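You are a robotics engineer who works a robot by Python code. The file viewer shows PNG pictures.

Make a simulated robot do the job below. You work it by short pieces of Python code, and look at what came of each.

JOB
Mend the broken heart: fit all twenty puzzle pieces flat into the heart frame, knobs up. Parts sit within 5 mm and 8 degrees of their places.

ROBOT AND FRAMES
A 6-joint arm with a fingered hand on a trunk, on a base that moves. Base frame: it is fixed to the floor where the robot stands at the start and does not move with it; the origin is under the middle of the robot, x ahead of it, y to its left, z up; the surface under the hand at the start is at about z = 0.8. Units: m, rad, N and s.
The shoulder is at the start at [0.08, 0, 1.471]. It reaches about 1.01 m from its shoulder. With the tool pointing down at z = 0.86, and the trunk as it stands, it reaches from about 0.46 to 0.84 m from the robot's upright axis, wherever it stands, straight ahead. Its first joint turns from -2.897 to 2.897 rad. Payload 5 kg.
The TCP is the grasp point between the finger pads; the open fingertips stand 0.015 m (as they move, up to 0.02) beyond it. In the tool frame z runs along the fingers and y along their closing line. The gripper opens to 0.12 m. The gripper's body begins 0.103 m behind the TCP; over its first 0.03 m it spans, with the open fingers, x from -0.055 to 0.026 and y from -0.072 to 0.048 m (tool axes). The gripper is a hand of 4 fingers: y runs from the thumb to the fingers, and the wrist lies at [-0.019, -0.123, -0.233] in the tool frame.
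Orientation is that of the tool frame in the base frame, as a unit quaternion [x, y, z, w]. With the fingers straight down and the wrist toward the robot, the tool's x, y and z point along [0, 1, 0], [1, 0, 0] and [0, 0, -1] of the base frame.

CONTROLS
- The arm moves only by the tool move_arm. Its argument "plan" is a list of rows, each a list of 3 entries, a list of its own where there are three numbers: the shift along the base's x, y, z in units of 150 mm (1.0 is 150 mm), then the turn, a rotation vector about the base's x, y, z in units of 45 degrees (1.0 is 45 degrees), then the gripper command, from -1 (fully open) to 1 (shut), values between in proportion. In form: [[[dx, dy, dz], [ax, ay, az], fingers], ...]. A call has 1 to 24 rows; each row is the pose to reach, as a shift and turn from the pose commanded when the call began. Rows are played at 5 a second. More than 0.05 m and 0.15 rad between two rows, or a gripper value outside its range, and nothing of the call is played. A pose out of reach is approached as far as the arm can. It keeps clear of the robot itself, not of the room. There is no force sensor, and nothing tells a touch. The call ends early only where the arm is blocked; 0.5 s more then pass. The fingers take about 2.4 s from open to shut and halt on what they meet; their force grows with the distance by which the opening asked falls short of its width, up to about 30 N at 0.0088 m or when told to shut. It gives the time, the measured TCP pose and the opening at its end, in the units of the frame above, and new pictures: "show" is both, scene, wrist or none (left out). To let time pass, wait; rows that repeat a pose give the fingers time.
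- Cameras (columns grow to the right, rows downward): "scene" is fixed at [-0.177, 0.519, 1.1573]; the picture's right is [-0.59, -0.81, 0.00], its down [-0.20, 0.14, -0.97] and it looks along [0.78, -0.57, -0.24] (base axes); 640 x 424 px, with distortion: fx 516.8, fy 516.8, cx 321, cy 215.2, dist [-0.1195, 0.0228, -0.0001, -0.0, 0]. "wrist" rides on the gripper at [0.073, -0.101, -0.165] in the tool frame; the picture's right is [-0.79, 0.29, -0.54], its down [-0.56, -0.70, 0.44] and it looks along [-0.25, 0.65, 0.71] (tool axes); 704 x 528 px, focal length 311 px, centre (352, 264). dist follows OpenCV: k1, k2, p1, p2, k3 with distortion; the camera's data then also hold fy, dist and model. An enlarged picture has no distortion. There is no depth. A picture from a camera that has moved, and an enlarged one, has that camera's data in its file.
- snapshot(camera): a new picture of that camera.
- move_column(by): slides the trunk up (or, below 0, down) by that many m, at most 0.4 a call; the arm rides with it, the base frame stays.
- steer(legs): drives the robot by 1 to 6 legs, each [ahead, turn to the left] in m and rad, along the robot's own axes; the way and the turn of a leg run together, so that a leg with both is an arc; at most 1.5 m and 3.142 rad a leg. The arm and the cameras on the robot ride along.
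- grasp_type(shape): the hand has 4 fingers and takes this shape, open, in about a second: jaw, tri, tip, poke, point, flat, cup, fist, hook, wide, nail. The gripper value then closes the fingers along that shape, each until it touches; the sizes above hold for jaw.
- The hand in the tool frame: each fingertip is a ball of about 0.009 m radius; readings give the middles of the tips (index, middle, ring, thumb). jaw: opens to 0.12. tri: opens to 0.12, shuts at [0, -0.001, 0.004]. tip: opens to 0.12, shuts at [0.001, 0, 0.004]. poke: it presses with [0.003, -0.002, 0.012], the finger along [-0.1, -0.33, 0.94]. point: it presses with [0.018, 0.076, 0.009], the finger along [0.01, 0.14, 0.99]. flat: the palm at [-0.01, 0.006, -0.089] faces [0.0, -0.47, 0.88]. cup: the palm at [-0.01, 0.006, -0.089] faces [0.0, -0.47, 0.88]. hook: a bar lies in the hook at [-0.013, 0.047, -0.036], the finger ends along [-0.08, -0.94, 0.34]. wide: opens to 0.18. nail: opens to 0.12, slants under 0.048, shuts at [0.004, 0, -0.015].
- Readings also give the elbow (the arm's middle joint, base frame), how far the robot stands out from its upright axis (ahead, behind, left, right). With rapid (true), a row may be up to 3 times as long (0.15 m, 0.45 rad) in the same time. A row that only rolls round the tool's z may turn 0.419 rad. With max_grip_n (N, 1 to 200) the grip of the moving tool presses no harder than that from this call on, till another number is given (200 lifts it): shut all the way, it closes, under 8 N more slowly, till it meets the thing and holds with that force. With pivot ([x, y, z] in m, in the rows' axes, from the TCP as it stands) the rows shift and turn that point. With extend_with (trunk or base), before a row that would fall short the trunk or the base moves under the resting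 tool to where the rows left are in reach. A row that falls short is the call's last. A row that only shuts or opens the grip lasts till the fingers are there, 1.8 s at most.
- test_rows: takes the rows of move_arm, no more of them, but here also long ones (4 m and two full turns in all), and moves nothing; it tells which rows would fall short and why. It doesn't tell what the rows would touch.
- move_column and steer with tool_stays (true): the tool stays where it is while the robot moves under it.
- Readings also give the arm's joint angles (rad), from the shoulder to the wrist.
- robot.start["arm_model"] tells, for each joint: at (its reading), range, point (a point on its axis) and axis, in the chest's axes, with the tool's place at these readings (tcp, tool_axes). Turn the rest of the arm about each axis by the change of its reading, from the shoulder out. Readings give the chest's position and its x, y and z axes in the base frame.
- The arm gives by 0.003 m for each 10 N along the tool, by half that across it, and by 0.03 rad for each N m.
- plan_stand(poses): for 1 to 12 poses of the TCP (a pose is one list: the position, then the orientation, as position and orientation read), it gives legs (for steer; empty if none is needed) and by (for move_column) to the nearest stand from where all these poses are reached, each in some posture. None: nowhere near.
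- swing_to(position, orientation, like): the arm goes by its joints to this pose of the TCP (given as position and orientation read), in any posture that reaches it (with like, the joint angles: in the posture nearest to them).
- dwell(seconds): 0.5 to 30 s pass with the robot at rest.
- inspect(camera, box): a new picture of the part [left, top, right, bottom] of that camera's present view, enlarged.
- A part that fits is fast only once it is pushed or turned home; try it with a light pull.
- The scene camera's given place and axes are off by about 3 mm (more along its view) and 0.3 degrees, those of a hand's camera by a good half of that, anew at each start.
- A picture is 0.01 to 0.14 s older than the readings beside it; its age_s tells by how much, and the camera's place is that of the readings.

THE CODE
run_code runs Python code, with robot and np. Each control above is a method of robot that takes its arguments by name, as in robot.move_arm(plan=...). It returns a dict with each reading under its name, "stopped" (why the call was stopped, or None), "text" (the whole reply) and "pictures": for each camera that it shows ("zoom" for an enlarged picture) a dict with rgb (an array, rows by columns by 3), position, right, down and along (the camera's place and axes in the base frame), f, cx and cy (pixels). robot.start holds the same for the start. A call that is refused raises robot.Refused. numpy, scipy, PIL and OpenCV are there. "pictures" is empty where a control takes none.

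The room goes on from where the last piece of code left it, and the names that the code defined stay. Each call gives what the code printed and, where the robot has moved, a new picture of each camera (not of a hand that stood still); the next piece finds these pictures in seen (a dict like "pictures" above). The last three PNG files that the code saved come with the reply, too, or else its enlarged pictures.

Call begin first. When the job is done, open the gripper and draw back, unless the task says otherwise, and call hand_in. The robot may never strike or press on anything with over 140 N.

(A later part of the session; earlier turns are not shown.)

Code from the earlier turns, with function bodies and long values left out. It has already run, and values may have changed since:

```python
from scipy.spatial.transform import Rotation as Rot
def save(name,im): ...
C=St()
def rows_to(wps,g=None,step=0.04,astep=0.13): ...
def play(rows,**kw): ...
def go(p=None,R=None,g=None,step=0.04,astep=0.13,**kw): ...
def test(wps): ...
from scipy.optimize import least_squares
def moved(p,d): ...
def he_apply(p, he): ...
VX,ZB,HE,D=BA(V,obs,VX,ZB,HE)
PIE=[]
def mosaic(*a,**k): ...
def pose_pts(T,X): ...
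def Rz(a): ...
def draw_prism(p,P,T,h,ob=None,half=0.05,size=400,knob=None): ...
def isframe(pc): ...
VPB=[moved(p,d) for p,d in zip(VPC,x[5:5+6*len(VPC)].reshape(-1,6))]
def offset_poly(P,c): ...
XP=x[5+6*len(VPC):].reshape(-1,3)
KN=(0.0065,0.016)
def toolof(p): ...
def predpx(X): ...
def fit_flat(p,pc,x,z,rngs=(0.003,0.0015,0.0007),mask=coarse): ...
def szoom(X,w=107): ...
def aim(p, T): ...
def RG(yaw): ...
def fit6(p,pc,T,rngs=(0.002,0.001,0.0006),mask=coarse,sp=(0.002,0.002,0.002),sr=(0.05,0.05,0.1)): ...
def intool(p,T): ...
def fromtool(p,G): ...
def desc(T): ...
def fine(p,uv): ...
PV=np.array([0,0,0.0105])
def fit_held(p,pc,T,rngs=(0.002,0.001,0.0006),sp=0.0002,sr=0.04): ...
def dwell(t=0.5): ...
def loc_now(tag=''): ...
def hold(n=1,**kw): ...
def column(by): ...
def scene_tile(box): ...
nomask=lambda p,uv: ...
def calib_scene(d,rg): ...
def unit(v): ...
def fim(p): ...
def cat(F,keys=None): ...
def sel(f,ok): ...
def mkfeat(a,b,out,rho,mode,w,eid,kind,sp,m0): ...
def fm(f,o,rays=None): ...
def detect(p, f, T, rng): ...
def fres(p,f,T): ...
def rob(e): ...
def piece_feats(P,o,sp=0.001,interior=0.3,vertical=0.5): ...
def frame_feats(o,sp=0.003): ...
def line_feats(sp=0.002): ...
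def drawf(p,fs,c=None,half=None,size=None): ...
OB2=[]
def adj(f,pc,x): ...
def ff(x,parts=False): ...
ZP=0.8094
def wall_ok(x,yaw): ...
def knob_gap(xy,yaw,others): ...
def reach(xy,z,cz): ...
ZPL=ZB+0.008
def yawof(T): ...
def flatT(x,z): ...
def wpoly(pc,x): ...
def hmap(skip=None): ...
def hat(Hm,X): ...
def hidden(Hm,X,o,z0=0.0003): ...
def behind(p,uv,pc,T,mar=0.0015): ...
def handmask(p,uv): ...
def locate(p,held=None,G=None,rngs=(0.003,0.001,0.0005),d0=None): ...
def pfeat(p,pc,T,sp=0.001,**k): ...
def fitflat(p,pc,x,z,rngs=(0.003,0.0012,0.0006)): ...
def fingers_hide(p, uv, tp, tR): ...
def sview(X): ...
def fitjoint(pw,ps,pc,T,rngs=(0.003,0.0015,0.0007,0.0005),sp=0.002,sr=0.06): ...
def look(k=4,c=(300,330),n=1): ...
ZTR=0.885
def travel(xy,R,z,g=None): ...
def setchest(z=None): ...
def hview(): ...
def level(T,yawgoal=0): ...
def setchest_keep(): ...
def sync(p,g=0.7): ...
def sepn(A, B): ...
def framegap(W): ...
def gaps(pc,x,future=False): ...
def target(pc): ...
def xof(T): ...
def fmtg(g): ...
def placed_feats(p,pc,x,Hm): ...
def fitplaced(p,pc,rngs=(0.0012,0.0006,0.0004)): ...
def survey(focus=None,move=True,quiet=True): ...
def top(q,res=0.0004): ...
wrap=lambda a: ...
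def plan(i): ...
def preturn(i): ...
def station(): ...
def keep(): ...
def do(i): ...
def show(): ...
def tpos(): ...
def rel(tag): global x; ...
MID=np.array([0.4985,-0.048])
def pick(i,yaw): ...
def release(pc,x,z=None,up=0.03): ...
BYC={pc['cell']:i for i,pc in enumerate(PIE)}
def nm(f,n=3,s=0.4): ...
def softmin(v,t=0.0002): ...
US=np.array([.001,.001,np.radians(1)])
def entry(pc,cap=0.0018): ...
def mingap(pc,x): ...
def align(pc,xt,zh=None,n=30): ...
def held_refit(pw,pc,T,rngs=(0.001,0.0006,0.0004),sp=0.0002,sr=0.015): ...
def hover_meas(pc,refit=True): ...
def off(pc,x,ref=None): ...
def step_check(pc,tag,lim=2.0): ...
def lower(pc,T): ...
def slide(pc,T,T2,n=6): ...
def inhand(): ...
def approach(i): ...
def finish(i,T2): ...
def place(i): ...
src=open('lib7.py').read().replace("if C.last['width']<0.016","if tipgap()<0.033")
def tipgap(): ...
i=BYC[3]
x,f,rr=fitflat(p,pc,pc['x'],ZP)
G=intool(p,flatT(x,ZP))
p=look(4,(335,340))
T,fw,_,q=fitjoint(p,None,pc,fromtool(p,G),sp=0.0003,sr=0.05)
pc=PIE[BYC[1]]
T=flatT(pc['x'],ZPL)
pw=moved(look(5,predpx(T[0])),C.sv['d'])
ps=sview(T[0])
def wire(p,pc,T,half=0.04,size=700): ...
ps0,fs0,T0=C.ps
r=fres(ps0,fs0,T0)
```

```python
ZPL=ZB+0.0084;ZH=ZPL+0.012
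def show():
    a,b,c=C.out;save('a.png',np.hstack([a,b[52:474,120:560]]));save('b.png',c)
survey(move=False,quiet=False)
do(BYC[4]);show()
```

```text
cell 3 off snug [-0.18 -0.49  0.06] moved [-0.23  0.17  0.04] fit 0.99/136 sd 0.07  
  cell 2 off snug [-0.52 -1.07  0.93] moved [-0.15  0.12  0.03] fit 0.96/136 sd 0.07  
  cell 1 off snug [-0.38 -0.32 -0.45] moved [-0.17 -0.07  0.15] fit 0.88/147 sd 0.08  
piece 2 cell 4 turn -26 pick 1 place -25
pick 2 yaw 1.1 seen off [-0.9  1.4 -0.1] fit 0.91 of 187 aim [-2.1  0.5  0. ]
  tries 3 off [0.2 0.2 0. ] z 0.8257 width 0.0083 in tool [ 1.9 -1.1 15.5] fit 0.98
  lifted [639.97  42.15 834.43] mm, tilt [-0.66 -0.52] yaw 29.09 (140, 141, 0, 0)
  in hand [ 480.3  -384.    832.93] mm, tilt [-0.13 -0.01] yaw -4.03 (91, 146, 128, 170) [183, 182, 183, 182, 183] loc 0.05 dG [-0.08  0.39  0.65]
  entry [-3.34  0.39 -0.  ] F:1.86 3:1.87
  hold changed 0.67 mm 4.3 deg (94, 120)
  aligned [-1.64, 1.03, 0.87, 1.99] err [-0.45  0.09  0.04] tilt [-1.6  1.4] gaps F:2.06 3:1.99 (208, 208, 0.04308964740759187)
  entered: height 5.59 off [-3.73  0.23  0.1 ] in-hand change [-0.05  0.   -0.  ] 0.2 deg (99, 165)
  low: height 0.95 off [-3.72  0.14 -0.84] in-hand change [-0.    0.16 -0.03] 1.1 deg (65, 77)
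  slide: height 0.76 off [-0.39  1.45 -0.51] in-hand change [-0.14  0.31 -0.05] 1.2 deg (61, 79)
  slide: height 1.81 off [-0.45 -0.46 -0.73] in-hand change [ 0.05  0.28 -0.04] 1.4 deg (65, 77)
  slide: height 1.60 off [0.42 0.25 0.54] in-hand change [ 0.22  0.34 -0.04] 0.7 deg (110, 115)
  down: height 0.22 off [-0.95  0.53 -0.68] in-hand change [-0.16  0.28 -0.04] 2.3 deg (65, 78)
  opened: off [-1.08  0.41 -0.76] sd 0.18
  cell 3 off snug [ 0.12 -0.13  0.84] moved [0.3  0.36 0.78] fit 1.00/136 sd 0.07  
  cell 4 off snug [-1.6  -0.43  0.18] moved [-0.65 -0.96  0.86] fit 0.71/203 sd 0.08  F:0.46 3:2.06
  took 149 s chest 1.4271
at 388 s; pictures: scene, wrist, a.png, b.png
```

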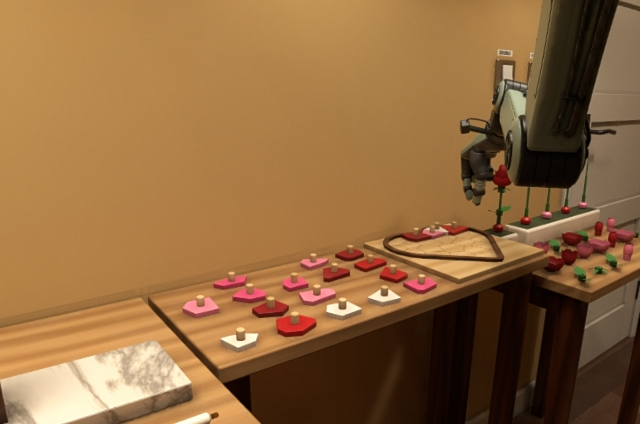

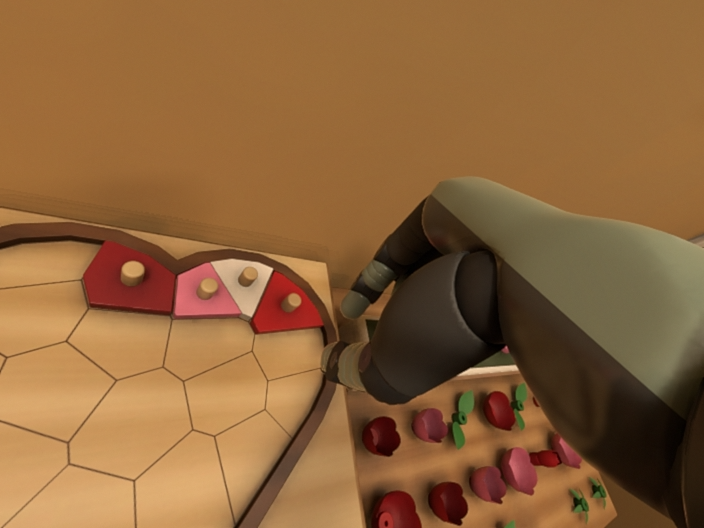

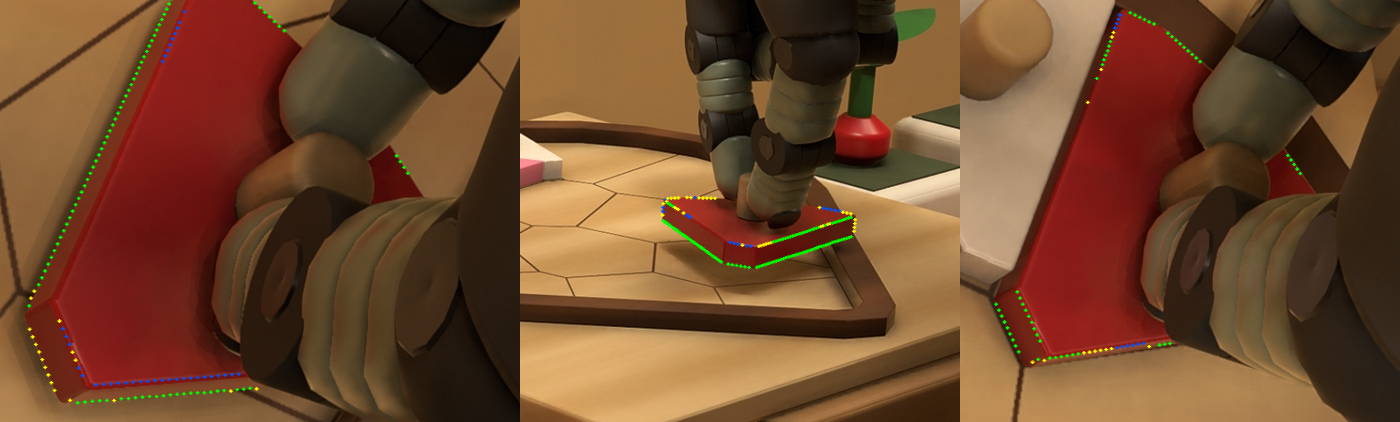

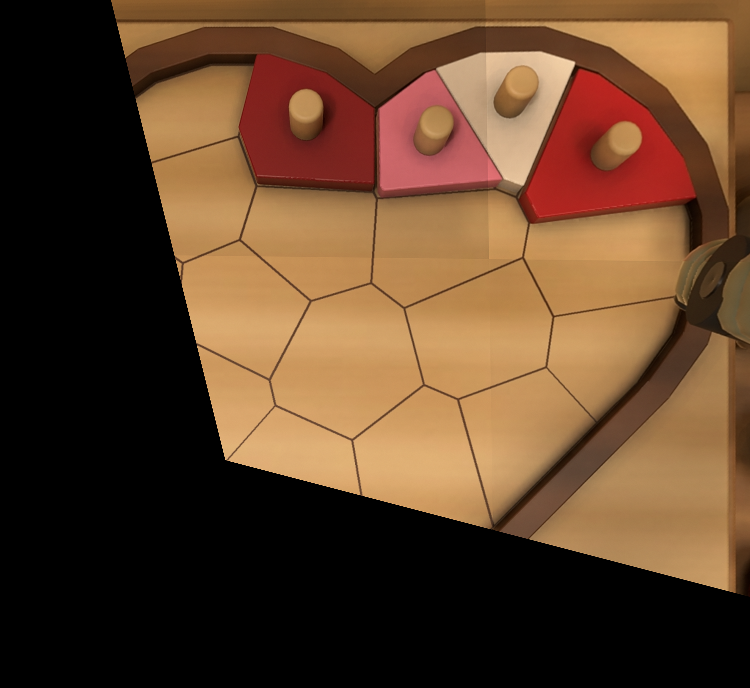

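```python
# per-piece bias of the inner (bevel) top edge, from the survey on the table
for pi,pc in enumerate(PIE):
    v=[]
    for vi,pj,_ in OB2:
        if pj!=pi: continue
        p=VPB[vi];x=XP[pi].copy()
        for rg in (0.0015,0.0006):
            T=flatT(x,0.8088);f=detect(p,pfeat(p,pc,T,0.002),T,rg)
            x=least_squares(lambda x:rob(fres(p,f,flatT(x,0.8088))/0.00015)*(f['kind']!=2),x,x_scale=[1e-3,1e-3,.03]).x
        v+=list(fres(p,f,flatT(x,0.8088))[f['kind']==2])
    pc['b2']=float(np.median(v)) if len(v)>5 else 0
print([(pc['cell'],round(pc['b2']*1000,2)) for pc in PIE])
lib=r'''
def pfeat(p,pc,T,sp=0.001,**k):
    f=piece_feats(pc['P'],(p['position']-T[0])@T[1],sp,**k)
    if p['rgb'].shape[0]!=422: f['rho']=f['rho']+(f['kind']==2)*pc.get('b2',0)
    return f
def fitjoint(pw,ps,pc,T,rngs=(0.003,0.0015,0.0007,0.0005),sp=0.002,sr=0.06,Hm=None):
    piv=T[0]+T[1]@PV;tp,tR=toolof(pw)
    def TT(d):
        R=Rot.from_rotvec(d[3:]).as_matrix()@T[1]; return piv+d[:3]-R@PV,R
    d=np.zeros(6);fs=None
    vis=lambda p,f,Tn: f if Hm is None else sel(f,~hidden(Hm,pose_pts(Tn,f['A'])-[0,0,0.0005],p['position']))
    for rg in rngs:
        Tn=TT(d);fw=detect(pw,vis(pw,pfeat(pw,pc,Tn,interior=0.2),Tn),Tn,rg);fw=sel(fw,~handmask(pw,fw['uv']))
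        if ps is not None:
            fs=detect(ps,vis(ps,pfeat(ps,pc,Tn,0.0015,vertical=0),Tn),Tn,rg)
            if fs is None: ps=None
            else: fs=sel(fs,~fingers_hide(ps,fs['uv'],tp,tR))
        s_=max(0.00012,rg/6)
        def f(d):
            Tn=TT(d);return np.r_[rob(fres(pw,fw,Tn)/s_)*fw['w']*0.5,rob(fres(ps,fs,Tn)/(1.3*s_))*fs['w']*0.5 if ps is not None else [],d[:3]/sp,d[3:]/sr]
        d=least_squares(f,d,x_scale=[1e-3]*3+[.03]*3).x
    Tn=TT(d);rw=fres(pw,fw,Tn);rs=fres(ps,fs,Tn) if ps is not None else np.zeros(0)
    return Tn,fw,fs,(int((abs(rw)<0.0002).sum()),len(rw),int((abs(rs)<0.0003).sum()),len(rs))
def recheck(pc,q):
    pw=moved(look(4,(335,340)),q['d']);T0=fromtool(pw,C.G);ps=sview(T0[0]);Hm=hmap(pc);res=[]
    for rngs in ((0.0006,0.0005),(0.002,0.001,0.0006,0.0005)):
        T,fw,fs,ql=fitjoint(pw,ps,pc,T0,rngs=rngs,sp=np.array([.0004,.0004,.0002]),sr=np.array([.012,.012,.06]),Hm=Hm)
        sc=(np.exp(-(fres(pw,fw,T)/0.0002)**2)*fw['w']).sum()+((np.exp(-(fres(ps,fs,T)/0.0003)**2)*fs['w']).sum() if fs is not None else 0);res.append((sc,T,fw,fs,ql))
    sc,T,fw,fs,ql=max(res,key=lambda a:a[0]);ch=np.linalg.norm(T[0]-T0[0])*1000;rv=np.degrees(Rot.from_matrix(T[1]@T0[1].T).as_rotvec())
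    C.rc=np.hstack([drawf(pw,[(fw,T)])[52:474,120:560],drawf(ps,[(fs,T)])[:,100:540]])
    if ch>0.3 or abs(rv).max()>0.8: print('  hold changed %.2f mm'%ch,rv.round(1),ql)
    if ql[0]<0.55*ql[1]: save('err.png',C.rc);raise RuntimeError('hold not seen well')
    C.G=intool(pw,T);return T
def align(pc,xt,zh=None,n=35):
    zh=zh or ZH;best=mingap(pc,xt);log=[]
    for it in range(n):
        q,T,_,_=hover_meas(pc,False);tl=0.00025+max(0,it-5)*0.000015
        ok=lambda T:mingap(pc,xof(T))>min(best-tl,0.0012) and np.linalg.norm((xt-xof(T))[:2])<0.0012 and abs((xt-xof(T))[2])<np.radians(0.7) and abs(T[0][2]-zh)<0.002
        if it==0 or ok(T): T=recheck(pc,q)
        x=xof(T);e=xt-x;log.append(round(float(mingap(pc,x))*1000,2))
        if ok(T): break
        k=1 if np.linalg.norm(e[:2])>0.0018 else 0.5
        R=C.R
        if abs(e[2])>np.radians(0.3): R=Rz(e[2]*(0.9 if abs(e[2])>np.radians(0.6) else 0.6))@R
        dz=np.clip(zh-T[0][2],-0.004,0.004);dz=0.6*dz+(0.0008 if dz>0 else -0.0008)
        go(C.p+np.r_[e[:2]*k,dz],R);dwell(1.0)
    else: raise RuntimeError('no alignment '+str(log))
    print('  aligned',log,'err',(-e*[1000,1000,57.3]).round(2),'tilt',np.degrees(T[1][:2,2]).round(1),'gaps',fmtg(gaps(pc,x)),'loc %.2f'%q['q'][2])
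    return T
def approach(i):
    pc=PIE[i];C.Gok=False;T=station();C.sp=C.pic;xt=entry(pc);print('  entry',off(pc,xt),fmtg(gaps(pc,xt)))
    if mingap(pc,xt)<0.0005: raise RuntimeError('hole too tight')
    R=Rz(xt[2]-yawof(T))@C.R;tp=np.r_[xt[:2],ZH]-R@C.G[0];yaw=np.degrees(np.arctan2(R[1,1],R[0,1]))
    assert wall_ok(tp[0]-0.003,yaw) and knob_gap(xt[:2],yaw,[q['x'][:2] for q in PIE if q.get('placed')])>0.001,yaw
    travel(tp[:2],R,tp[2]+0.024);dwell(0.7)
    q,T,_,_=hover_meas(pc,False);e=xt-xof(T)
    go(C.p+np.r_[e[:2]*0.8,ZH-T[0][2]],step=0.007);dwell(1);return xt
def later(pc,x):
    W=wpoly(pc,x);return min([sepn(W,wpoly(q,np.r_[q['goal'],0])) for q in PIE if q is not pc and not q.get('placed') and np.linalg.norm(q['goal']-pc['goal'])<0.08]+[0.004])
def slide(pc,T,T2,n=6):
    xp=pc['xp'];want=later(pc,xp)
    for it in range(n):
        x=xof(T2);e=xp-x;h=T[0][2]-ZPL
        if later(pc,x)>want-0.0003-0.00008*it and np.linalg.norm(e[:2])<0.0011 and abs(e[2])<np.radians(1.5) and h<0.0016: break
        R=Rz(e[2]*0.8)@C.R if abs(e[2])>np.radians(0.8) else C.R
        eh=xp-xof(T);k=1.0 if np.linalg.norm(e[:2])>0.001 else 0.8
        if np.linalg.norm(eh[:2]-e[:2])>0.0012: print('  blocked, stop sliding');break
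        dz=0.0007-h;dz=0.6*dz+(0.0004 if dz>0 else -0.0004)
        go(C.p+np.r_[e[:2]*k,dz],R);T,T2=step_check(pc,'slide',6)
    if T[0][2]-ZPL>0.0016:
        column(ZPL+0.0003-T[0][2]);T,T2=step_check(pc,'down',6)
    return T,T2
def lower(pc,T):
    column(ZPL+0.0050-T[0][2]);T,T2=step_check(pc,'entered',2.5)
    column(ZPL+0.0008-T[0][2]);T,T2=step_check(pc,'low',4);return T,T2
def show():
    a,b,c=C.out;save('a.png',np.hstack([C.rc,b[52:474,120:560]]));save('b.png',c)
'''
open('lib8.py','w').write(lib);exec(lib)
survey(move=False,quiet=False)
do(BYC[5]);show()
```

```text
[(3, 0.04), (0, -0.08), (4, -0.02), (6, 0.1), (17, -0.1), (10, 0.1), (12, 0.04), (14, 0.1), (8, -0.15), (5, -0.01), (2, 0.04), (15, -0.4), (16, 0), (9, -0.12), (1, 0), (13, 0.11), (18, 0), (19, 0.28), (7, 0.14), (11, 0.03)]
  cell 3 off snug [ 0.13 -0.14  0.83] moved [ 0.01 -0.01 -0.  ] fit 1.00/136 sd 0.07  
  cell 4 off snug [-1.61 -0.41  0.2 ] moved [-0.01  0.02  0.03] fit 0.69/204 sd 0.08 UNUSED 
  cell 2 off snug [-0.54 -1.02  1.08] moved [ 0.01  0.   -0.  ] fit 0.98/135 sd 0.06  
  cell 1 off snug [-0.38 -0.29 -0.52] moved [-0.  0. -0.] fit 0.83/155 sd 0.07  
pick 9 yaw -65 seen off [-2.5  1.3 -0.1] fit 0.86 of 124 aim [-2.  -0.2  0. ]
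  tries 1 off [-0.6 -0.9 -0. ] z 0.8264 width 0.0069 in tool [ 0.9 -0.4 15.6] fit 0.86
  lifted [ 569.16 -143.91  834.33] mm, tilt [0.62 0.6 ] yaw -177.78 (90, 96, 0, 0)
  set down [ 0.5005 -0.0473] yaw -60.5 fit 0.81
piece 9 cell 5 turn 60 pick -75 place -15
pick 9 yaw -75.5 seen off [-0.2  0.2  1.2] fit 0.92 of 183 aim [-0.2 -2.   0. ]
  tries 2 off [-0.5  0.1  0. ] z 0.8269 width 0.0096 in tool [ 1.7 -0.6 15.3] fit 0.69
  lifted [498.63 -49.04 834.41] mm, tilt [-0.67  2.14] yaw -67.94 (72, 77, 0, 0)
  in hand [ 480.6  -383.13  832.52] mm, tilt [-1.76  0.96] yaw -0.62 (135, 146, 131, 131) [179, 179, 179, 178, 178] loc 0.07 dG [ 1.68 -0.71 -0.32]
  in hand [ 480.98 -383.3   832.42] mm, tilt [-0.05  0.08] yaw -1.84 (130, 139, 128, 131) [182] loc 0.07 dG [ 0.24  0.01 -0.11]
  entry [-2.95  2.37  0.18] F:1.98 4:1.94
  hold changed 0.40 mm [0.5 0.  1.2] (106, 150, 117, 128)
  aligned [1.17, 1.38, 2.04] err [-0.32  0.63  0.24] tilt [-0.1 -0.4] gaps F:2.45 4:2.04 loc 0.05
  entered: height 5.15 off [-3.51  2.95  0.6 ] in-hand change [-0.33  0.17 -0.01] 0.5 deg (96, 109)
  low: height 0.28 off [-3.37  2.48  0.83] in-hand change [-0.01 -0.17  0.  ] 0.7 deg (125, 131)
  slide: height 0.83 off [ 0.12  0.77 -0.65] in-hand change [-0.03  0.01 -0.02] 1.0 deg (124, 126)
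  slide: height 0.24 off [ 0.4  -0.01 -0.47] in-hand change [-0.02  0.21 -0.03] 0.6 deg (125, 126)
  opened: off [ 0.28  0.01 -0.92] sd 0.13
  cell 4 off snug [-0.2   0.4  -0.32] moved [ 1.4   0.83 -0.5 ] fit 0.99/119 sd 0.09  
  cell 5 off snug [ 0.24 -0.05 -0.8 ] moved [-0.16 -0.04 -0.32] fit 0.79/207 sd 0.06  F:0.01 4:0.29
  took 192 s chest 1.4227
at 446 s; pictures: scene, wrist, a.png, b.png
```

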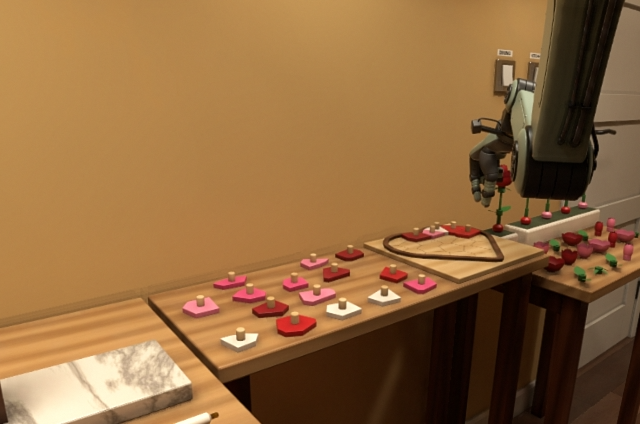

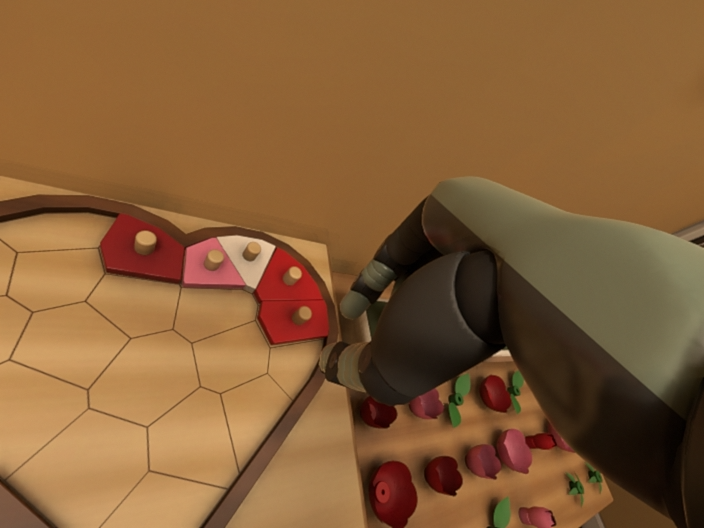

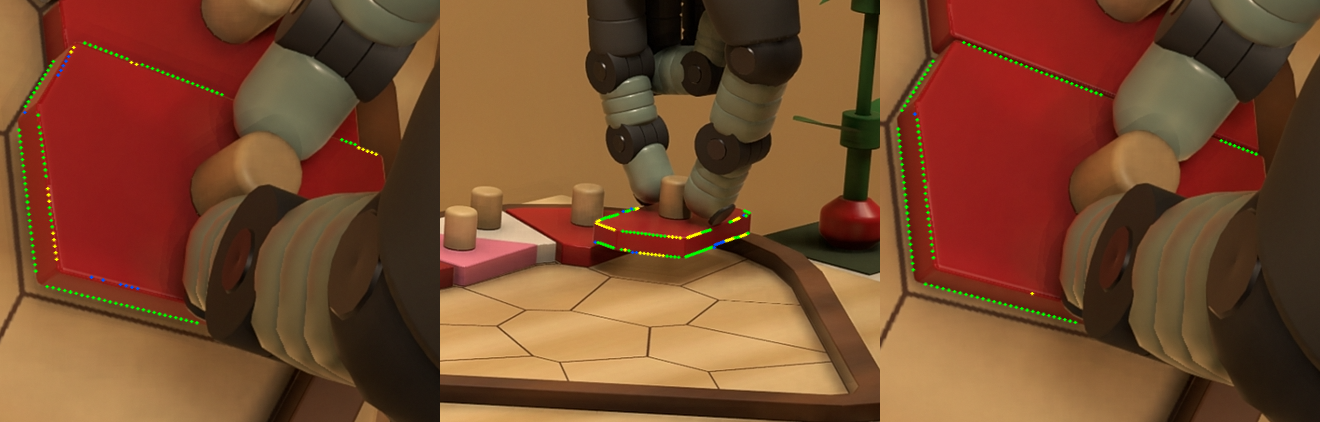

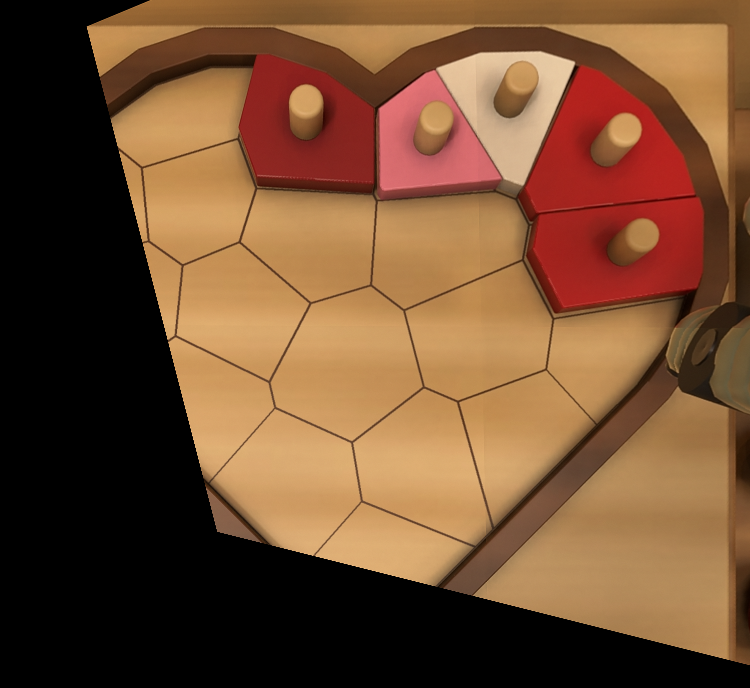

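```python
def show2(outs):
    save('a.png',np.vstack([np.hstack([o[0],o[1][52:474,120:560]]) for o in outs]));save('b.png',C.out[2])
def run(cells):
    outs=[]
    for c in cells:
        do(BYC[c]);outs.append((C.rc,C.out[1]))
    show2(outs)
run([6,0])
```

```text
piece 3 cell 6 turn 40 pick -65 place -25
pick 3 yaw -64.6 seen off [-1.6  0.4 -0.1] fit 1.00 of 150 aim [-0.3  1.3  0. ]
  tries 2 off [-0.6  0.4  0. ] z 0.8279 width 0.0097 in tool [ 0.4  0.5 16.6] fit 0.95
  lifted [638.83 -51.8  834.61] mm, tilt [-0.09  0.15] yaw -39.49 (120, 131, 0, 0)
  in hand [ 481.63 -384.76  833.58] mm, tilt [-0.41  0.14] yaw -1.09 (99, 131, 83, 94) [125, 125, 123, 124, 123] loc 0.05 dG [ 0.42 -0.29 -0.49]
  entry [-1.3   2.74 -0.58] F:1.86 5:1.86
  aligned [0.59, 1.24] err [ 0.5  -0.5   0.34] tilt [-0.8  0.1] gaps F:1.85 5:1.24 loc 0.05
  entered: height 5.45 off [-1.07  2.42 -0.39] in-hand change [0.01 0.03 0.03] 0.4 deg (106, 131)
  low: height 0.37 off [-1.23  2.08 -0.57] in-hand change [-0.05 -0.09  0.03] 0.6 deg (117, 131)
  slide: height 1.18 off [ 0.56  0.88 -0.47] in-hand change [-0.01 -0.04  0.03] 0.5 deg (128, 131)
  slide: height 0.82 off [-0.28  0.06  0.28] in-hand change [0.11 0.25 0.02] 1.4 deg (128, 132)
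  opened: off [-0.49 -0.22  0.53] sd 0.17
  cell 6 off snug [-0.43 -0.29  0.61] moved [-0.15 -0.36  0.34] fit 0.98/166 sd 0.05  F:0.03 5:0.75
  took 123 s chest 1.4246
piece 1 cell 0 turn 22 pick -47 place -25
pick 1 yaw -46.9 seen off [-1.7 -1.7 -2.5] fit 0.71 of 87 aim [-0.1 -5.1  0. ]
  tries 4 off [-0.6 -0.1 -0. ] z 0.8277 width 0.0044 in tool [ 0.7  0.2 15.7] fit 1.00
  lifted [639.15 132.88 833.34] mm, tilt [ 1.64 -0.22] yaw -21.67 (83, 90, 0, 0)
  in hand [ 479.76 -385.9   831.76] mm, tilt [-1.48  1.12] yaw -1.54 (85, 88, 82, 90) [124, 124, 124, 124, 124] loc 0.05 dG [-0.07  0.72  0.22]
  in hand [ 479.67 -385.58  832.52] mm, tilt [-0.76 -0.31] yaw 0.15 (85, 88, 84, 88) [122] loc 0.06 dG [-0.02  0.02  0.03]
  in hand [ 479.97 -386.23  832.44] mm, tilt [-0.23 -0.25] yaw 0.17 (85, 88, 86, 91) [122] loc 0.06 dG [ 0.02 -0.03 -0.06]
  entry [-2.7   1.13  0.48] F:1.57 1:1.58
  aligned [-0.38, 1.01, 0.02, 0.2, 1.21] err [-0.02  0.48  0.06] tilt [-0.2 -0.2] gaps F:1.21 1:2.04 loc 0.10
  entered: height 5.23 off [-2.12  1.13  0.6 ] in-hand change [ 0.02 -0.01  0.  ] 0.4 deg (84, 85)
  low: height 0.42 off [-2.06  1.08  0.61] in-hand change [ 0.04  0.   -0.  ] 0.3 deg (85, 85)
  slide: height 1.26 off [-0.28 -0.19  0.69] in-hand change [0.08 0.   0.  ] 0.3 deg (85, 85)
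  slide: height 1.23 off [-0.37 -0.13  0.67] in-hand change [0.07 0.01 0.  ] 0.3 deg (85, 85)
  slide: height 0.13 off [-0.32 -0.26  0.65] in-hand change [ 0.04 -0.03  0.  ] 0.5 deg (81, 81)
  slide: height 0.87 off [ 0.12  0.57 -0.01] in-hand change [-0.27 -0.25  0.  ] 1.4 deg (80, 81)
  opened: off [0.23 0.37 0.03] sd 0.16
  cell 0 off snug [ 0.26  0.41 -0.05] moved [ 0.14 -0.16 -0.04] fit 1.00/165 sd 0.06  F:0.01 1:1.60
  took 174 s chest 1.4304
at 528 s; pictures: scene, wrist, a.png, b.png
```

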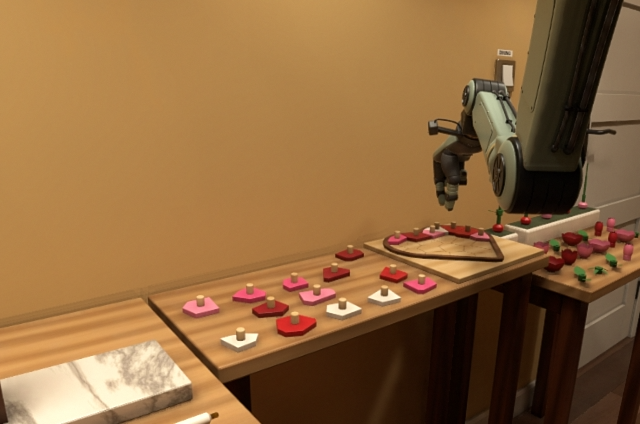

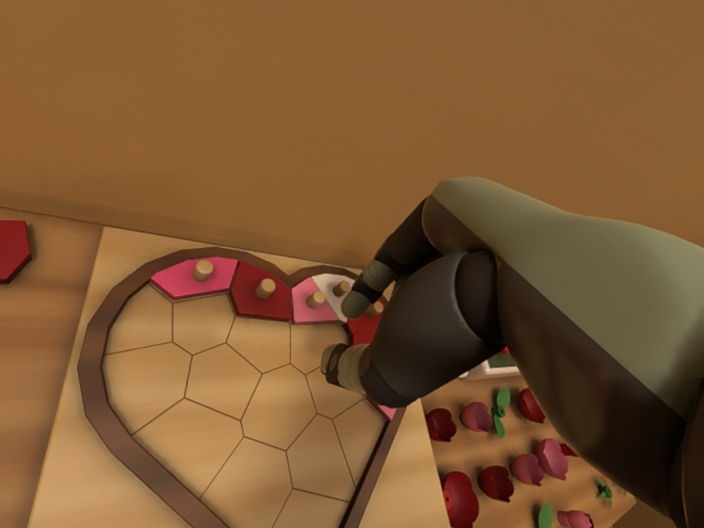

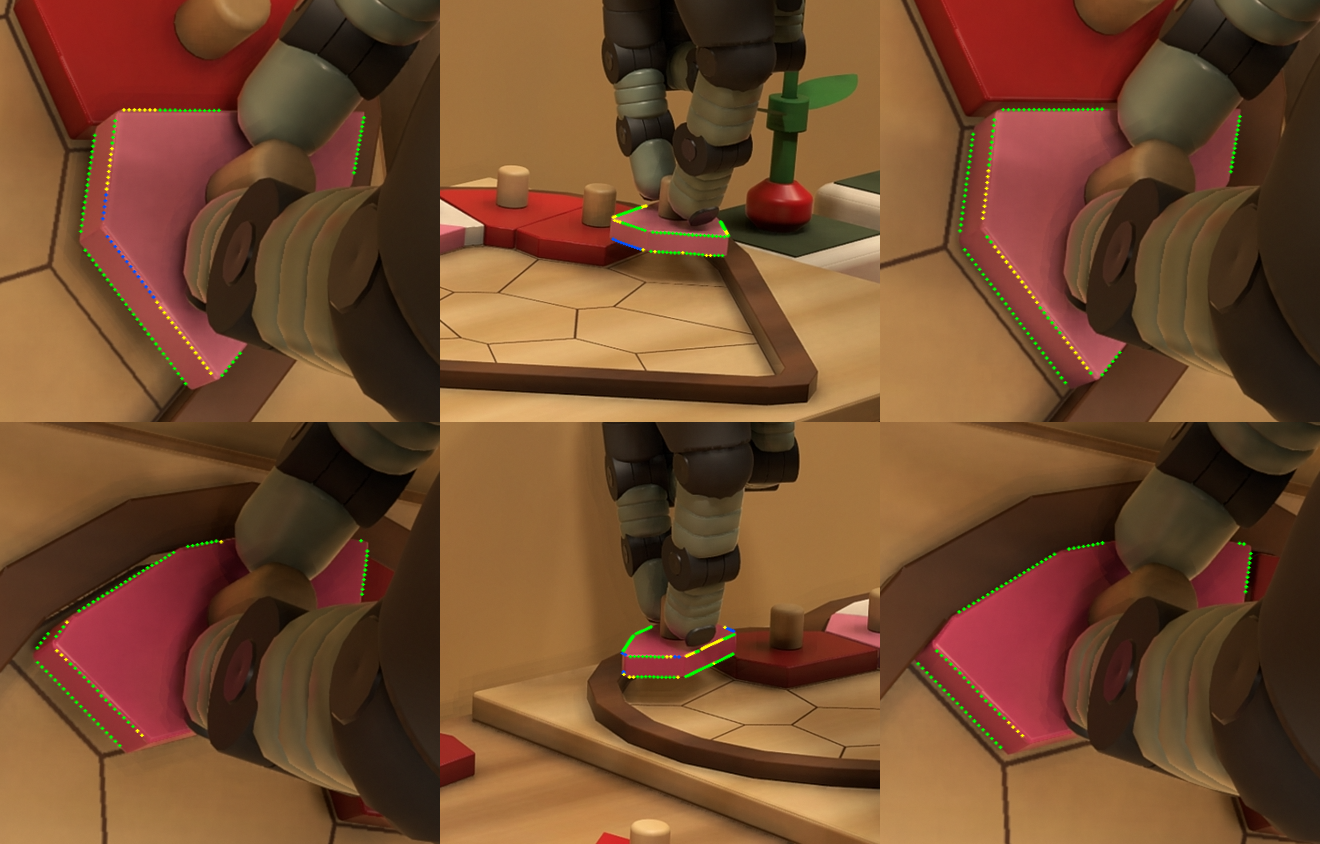

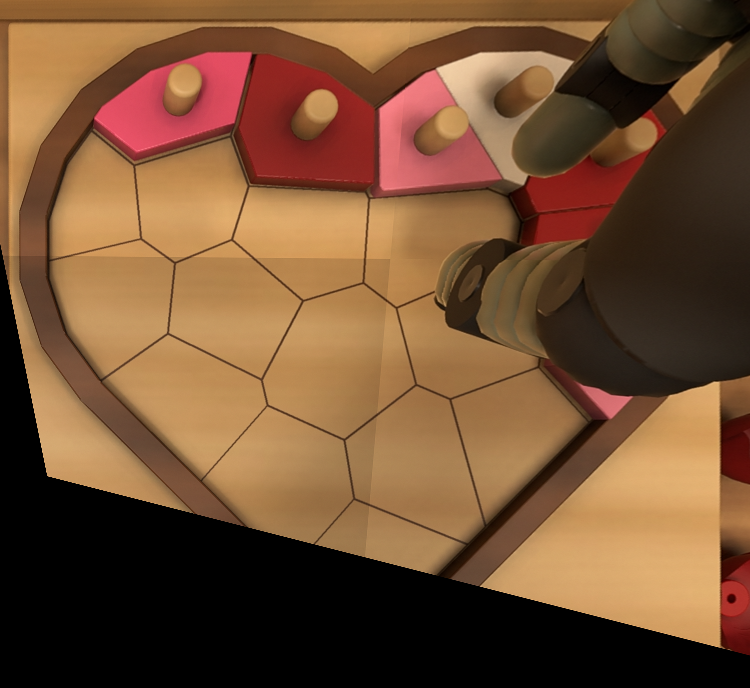

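```python
def hview(): return he_apply(mosaic((95,0,446.9,528),2),HE)
def show2(outs):
    save('a.png',C.out[2])
run([13,12])
```

```text
piece 15 cell 13 turn 90 pick -50 place 40
pick 15 yaw -49.9 seen off [ 0.9  0.3 -0. ] fit 1.00 of 120 aim [-0.5  1.9  0. ]
  tries 2 off [-0.3  1.1  0. ] z 0.8284 width 0.0079 in tool [ 0.9  1.2 17.1] fit 1.00
  lifted [427.64 222.49 830.69] mm, tilt [0.19 1.8 ] yaw -88.74 (68, 95, 0, 0)
Traceback (most recent call last):
  File "code48", line 5, in <module>
    run([13,12])
    ~~~^^^^^^^^^
  File "code47", line 7, in run
    do(BYC[c]);outs.append((C.rc,C.out[1]))
    ~~^^^^^^^^
RuntimeError: would fall short: row 2, 3 (row 2: the arm would meet the robot's body; short by 0.452 m and 1.134 rad; another posture of the arm reaches the last pose; with extend_with the robot looks for a place from which the rows are in reach)
fingertips at the last pose, as now bent (base frame): [[0.488, -0.374, 0.846], [0.481, -0.397, 0.913], [0.492, -0.416, 0.921], [0.468, -0.394, 0.846]]
at 540 s; pictures: scene, wrist, 1157_zoom.png, 1161_zoom.png, 1164_zoom.png
```

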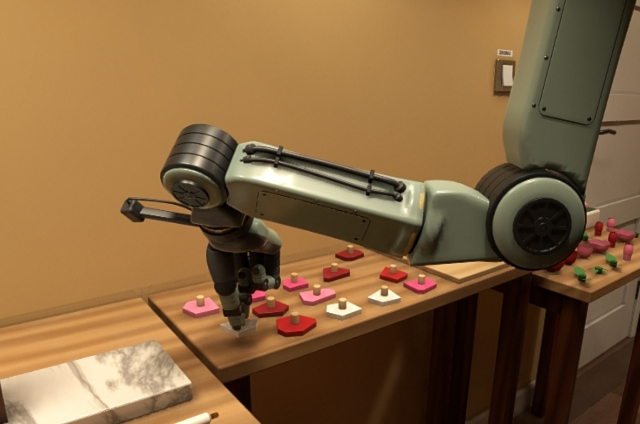

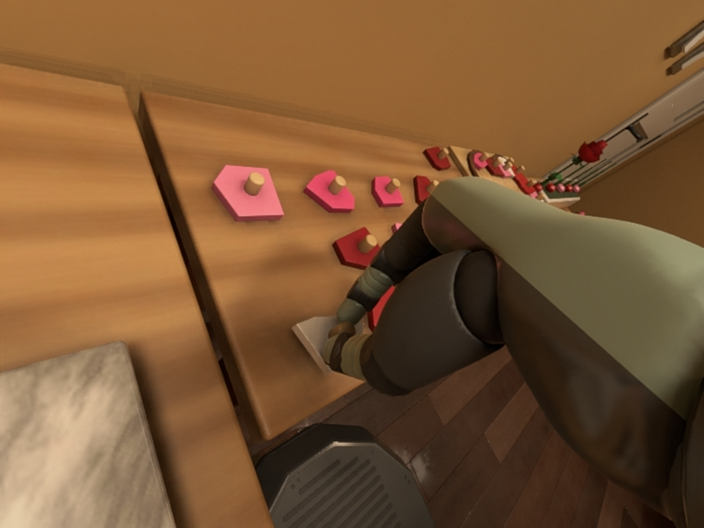

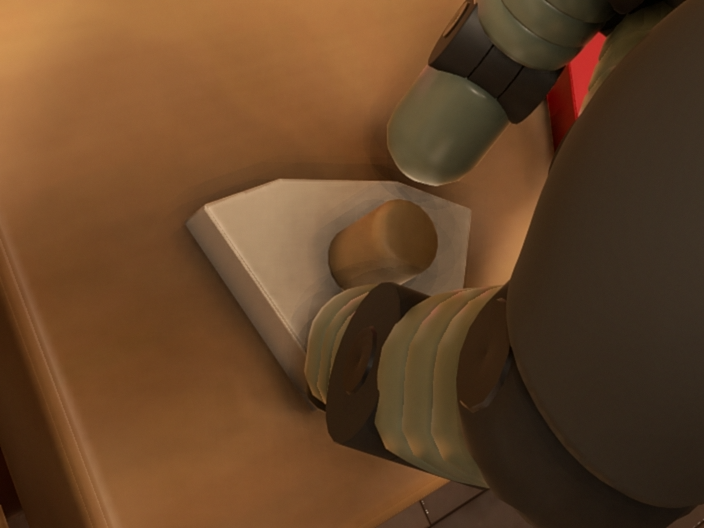

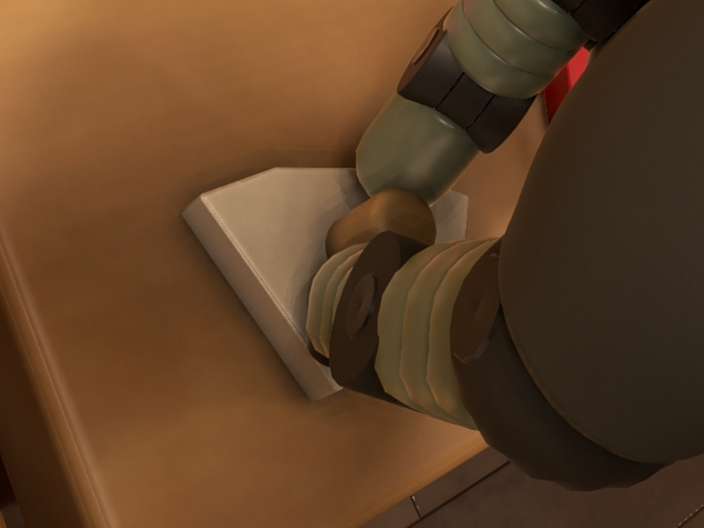

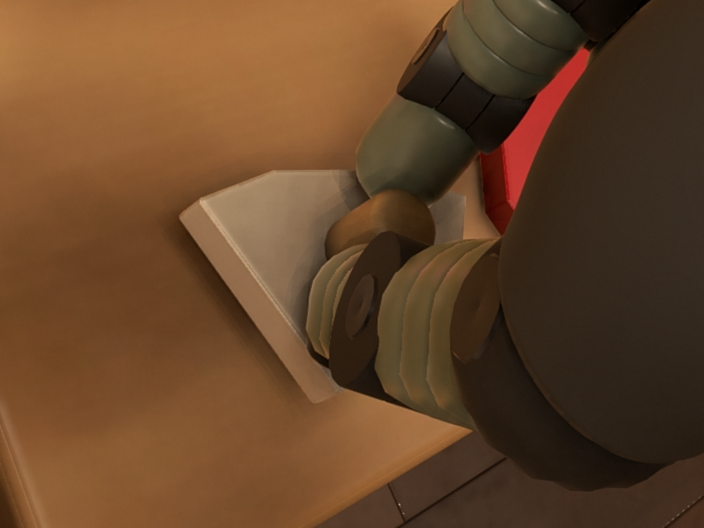

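```python
lib=r'''
def travel(xy,R,z,g=None):
    zt=max(ZTR,z);xy=np.array(xy,float)
    for via in (None,0.53,0.57):
        w=[]
        if C.p[2]<zt-0.003: w.append((np.r_[C.p[:2],zt],C.R,None,0.015))
        if via:
            rv=Rot.from_matrix(R@C.R.T).as_rotvec()
            for t in (0.15,0.85): w.append((np.r_[via,C.p[1]+t*(xy[1]-C.p[1]),zt],Rot.from_rotvec(rv*t).as_matrix()@C.R,g,0.035))
        w.append((np.r_[xy,zt],R,g,0.035))
        if z<zt-1e-4: w.append((np.r_[xy,z],R,None,0.015))
        t=test([(a[0],a[1]) for a in w])
        if 'every row is in reach' in t: return play(rows_to(w))
    raise RuntimeError(t)
def setdown(i,b):
    pc=PIE[i];R=RG(b)
    travel(MID-(R@C.G[0])[:2],R,0.845);dwell(0.5)
    p=look(4,(335,340));sync(p);T=fromtool(p,C.G)
    go(C.p+[0,0,ZP+0.005-T[0][2]],step=0.008);dwell(0.5)
    p=look(4,(335,340));T=fromtool(p,C.G);column(ZP+0.0005-T[0][2])
    release(pc,xof(T));dwell(0.5);p=look(4,predpx(np.r_[pc['x'][:2],ZP]));x,f,r=fitflat(p,pc,pc['x'],ZP,(0.004,0.002,0.001,0.0006))
    print('  set down',x[:2],'yaw %.1f'%wrap(np.degrees(x[2])),'fit %.2f'%(abs(r)<0.0003).mean());pc['x']=x;pc['pickY']=list(range(-75,61,5));sync(p)
def preturn(i):
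    pc=PIE[i];D=wrap(-np.degrees(pc['x'][2]));c=[y for y in pc['pickY'] if -65<=y<=45]
    a=min(c) if D>0 else max(c)
    pick(i,a);setdown(i,float(np.clip(a+D,-70,55)))
'''
open('lib9.py','w').write(lib);exec(lib)
for pc in PIE: pc['placeY']=[y for y in pc['placeY'] if y<=(0 if pc['goal'][1]>-0.3 else 15)]
MID=np.array([0.51,-0.048]);print(np.linalg.norm(PIE[8]['x'][:2]-MID))
MID=np.array([0.4985,-0.048])
setdown(BYC[13],40)
run([13])
```

```text
0.06108650990690835
  set down [ 0.4999 -0.0481] yaw -1.8 fit 1.00
piece 15 cell 13 turn 2 pick -27 place -25
pick 15 yaw -26.8 seen off [-0.5  0.4 -0.5] fit 0.99 of 143 aim [ 1.5 -0.5  0. ]
  tries 2 off [-0.1 -0.8 -0. ] z 0.8267 width 0.0024 in tool [ 1.4 -1.3 15.3] fit 1.00
  lifted [499.04 -48.23 833.47] mm, tilt [ 0.44 -0.29] yaw -1.04 (104, 104, 0, 0)
  in hand [ 479.11 -383.87  832.34] mm, tilt [0.44 0.87] yaw 0.29 (89, 120, 105, 125) [125, 125, 125, 125, 112] loc 0.04 dG [-0.03  0.23  0.62]
  in hand [ 479.99 -383.08  832.01] mm, tilt [-0.01  0.11] yaw 0.28 (93, 120, 113, 125) [131] loc 0.04 dG [-0.01 -0.   -0.02]
  entry [-1.9  -1.57  0.08] F:1.99 0:2.02
  aligned [1.55] err [-0.58  0.23 -0.56] tilt [ 0.1 -0.6] gaps F:1.55 0:2.48 loc 0.08
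  entered: height 4.73 off [-2.34 -1.46 -0.5 ] in-hand change [-0.04  0.    0.  ] 0.2 deg (117, 117)
  low: height 1.68 off [-2.19 -1.8  -0.43] in-hand change [ 0.04 -0.2   0.02] 0.5 deg (67, 70)
  slide: height 0.39 off [-0.13  0.97 -1.18] in-hand change [ 0.17  0.05 -0.  ] 0.9 deg (50, 68)
  opened: off [-0.7   0.2  -0.18] sd 0.15
  cell 13 off snug [-0.67  0.18 -0.23] moved [-0.54 -0.79  0.96] fit 0.87/141 sd 0.08  F:0.13 0:2.13
  took 132 s chest 1.4287
at 583 s; pictures: scene, wrist, a.png
```

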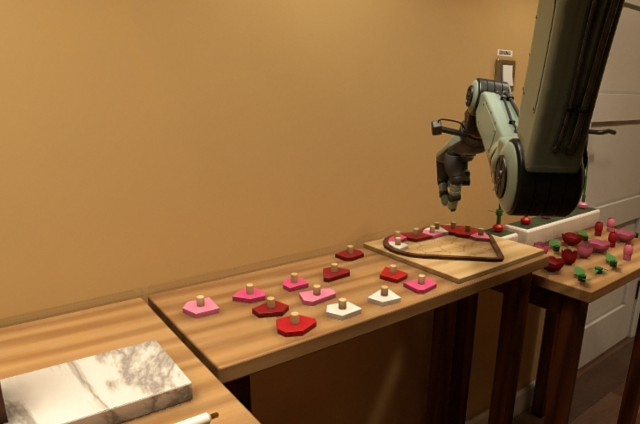

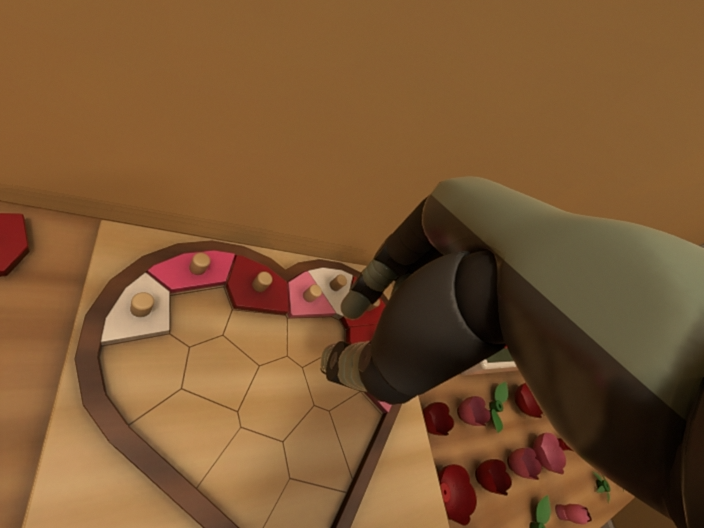

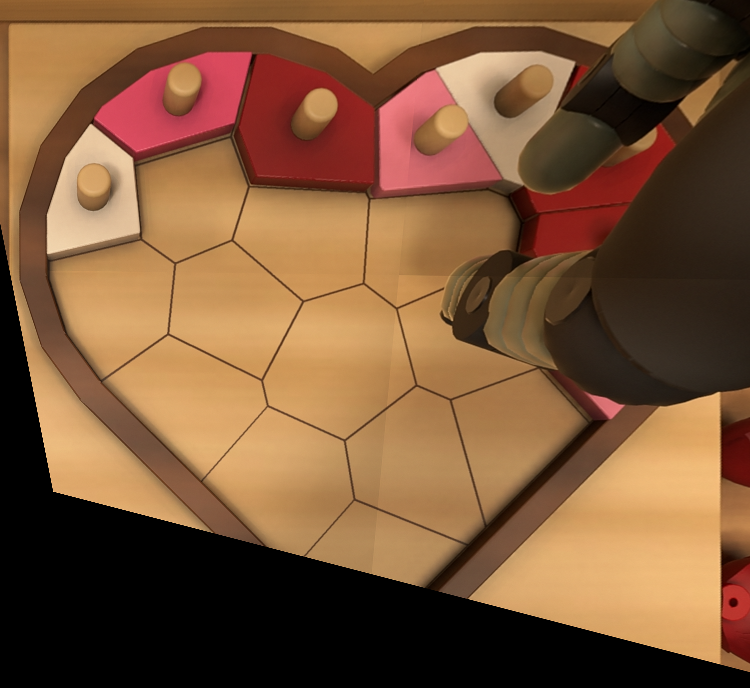

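```python
NB={}
for pc in PIE: NB[pc['cell']]=[q['cell'] for q in PIE if q is not pc and sepn(wpoly(pc,np.r_[pc['goal'],0]),wpoly(q,np.r_[q['goal'],0]))<0.002]
def layout(order,cap=1.5):
    X={pc['cell']:pc['x'] for pc in PIE if pc.get('placed')};ent=[]
    for c in order:
        pc=PIE[BYC[c]];x0=np.r_[pc['goal'],0];old=[wpoly(PIE[BYC[q]],X[q]) for q in NB[c] if q in X];new=[wpoly(PIE[BYC[q]],np.r_[PIE[BYC[q]]['goal'],0]) for q in NB[c] if q not in X]
        def gg(u):
            W=wpoly(pc,x0+u*US);return [framegap(W)]+[sepn(W,o) for o in old],[sepn(W,o) for o in new]
        def f(u):
            a,b=gg(u);return 20*sum(max(0,0.3-v*1000)**2 for v in a)-(softmin(b,0.0003)*1000 if b else 0)+0.15*(u[0]**2+u[1]**2)+1.5*u[2]**2+10*max(0,np.hypot(u[0],u[1])-cap)**2
        u=nm(f);X[c]=x0+u*US
        v=nm(lambda v:-softmin(gg(v)[0]+[0.0025],0.0001)*1000+0.02*((v-u)[:2]**2).sum()+0.15*v[2]**2,s=0.7);ent.append(round(min(gg(v)[0])*1000,1))
    return X,ent
for o in ([12,11,10,9,7,8,14,16,17,15,19,18],[14,12,16,15,17,7,19,11,18,10,8,9],[14,12,16,15,17,7,19,11,10,9,8,18],[14,12,16,15,17,7,19,11,18,10,9,8],[14,12,16,17,7,15,11,19,9,10,8,18],[14,12,16,17,7,15,19,11,8,9,10,18]):
    X,ent=layout(o);print(list(zip(o,map(float,ent))))
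```

```text
[(12, 2.6), (11, 2.7), (10, 2.7), (9, 1.2), (7, 2.7), (8, 1.6), (14, 1.3), (16, 2.7), (17, 1.1), (15, 2.1), (19, 1.3), (18, 1.2)]
[(14, 1.6), (12, 1.6), (16, 2.7), (15, 1.8), (17, 2.7), (7, 2.0), (19, 2.6), (11, 1.9), (18, 2.0), (10, 1.9), (8, 1.3), (9, 1.6)]
[(14, 1.6), (12, 1.6), (16, 2.7), (15, 1.8), (17, 2.7), (7, 2.0), (19, 2.6), (11, 1.9), (10, 2.7), (9, 1.2), (8, 1.6), (18, 1.2)]
[(14, 1.6), (12, 1.6), (16, 2.7), (15, 1.8), (17, 2.7), (7, 2.0), (19, 2.6), (11, 1.9), (18, 2.0), (10, 1.9), (9, 1.7), (8, 1.3)]
[(14, 1.6), (12, 1.6), (16, 2.7), (17, 2.7), (7, 2.0), (15, 1.8), (11, 2.7), (19, 1.3), (9, 2.7), (10, 1.4), (8, 1.5), (18, 1.3)]
[(14, 1.6), (12, 1.6), (16, 2.7), (17, 2.7), (7, 2.0), (15, 1.8), (19, 2.6), (11, 1.9), (8, 2.7), (9, 1.2), (10, 1.7), (18, 1.4)]
at 583 s; pictures: none, as the robot has not moved
```

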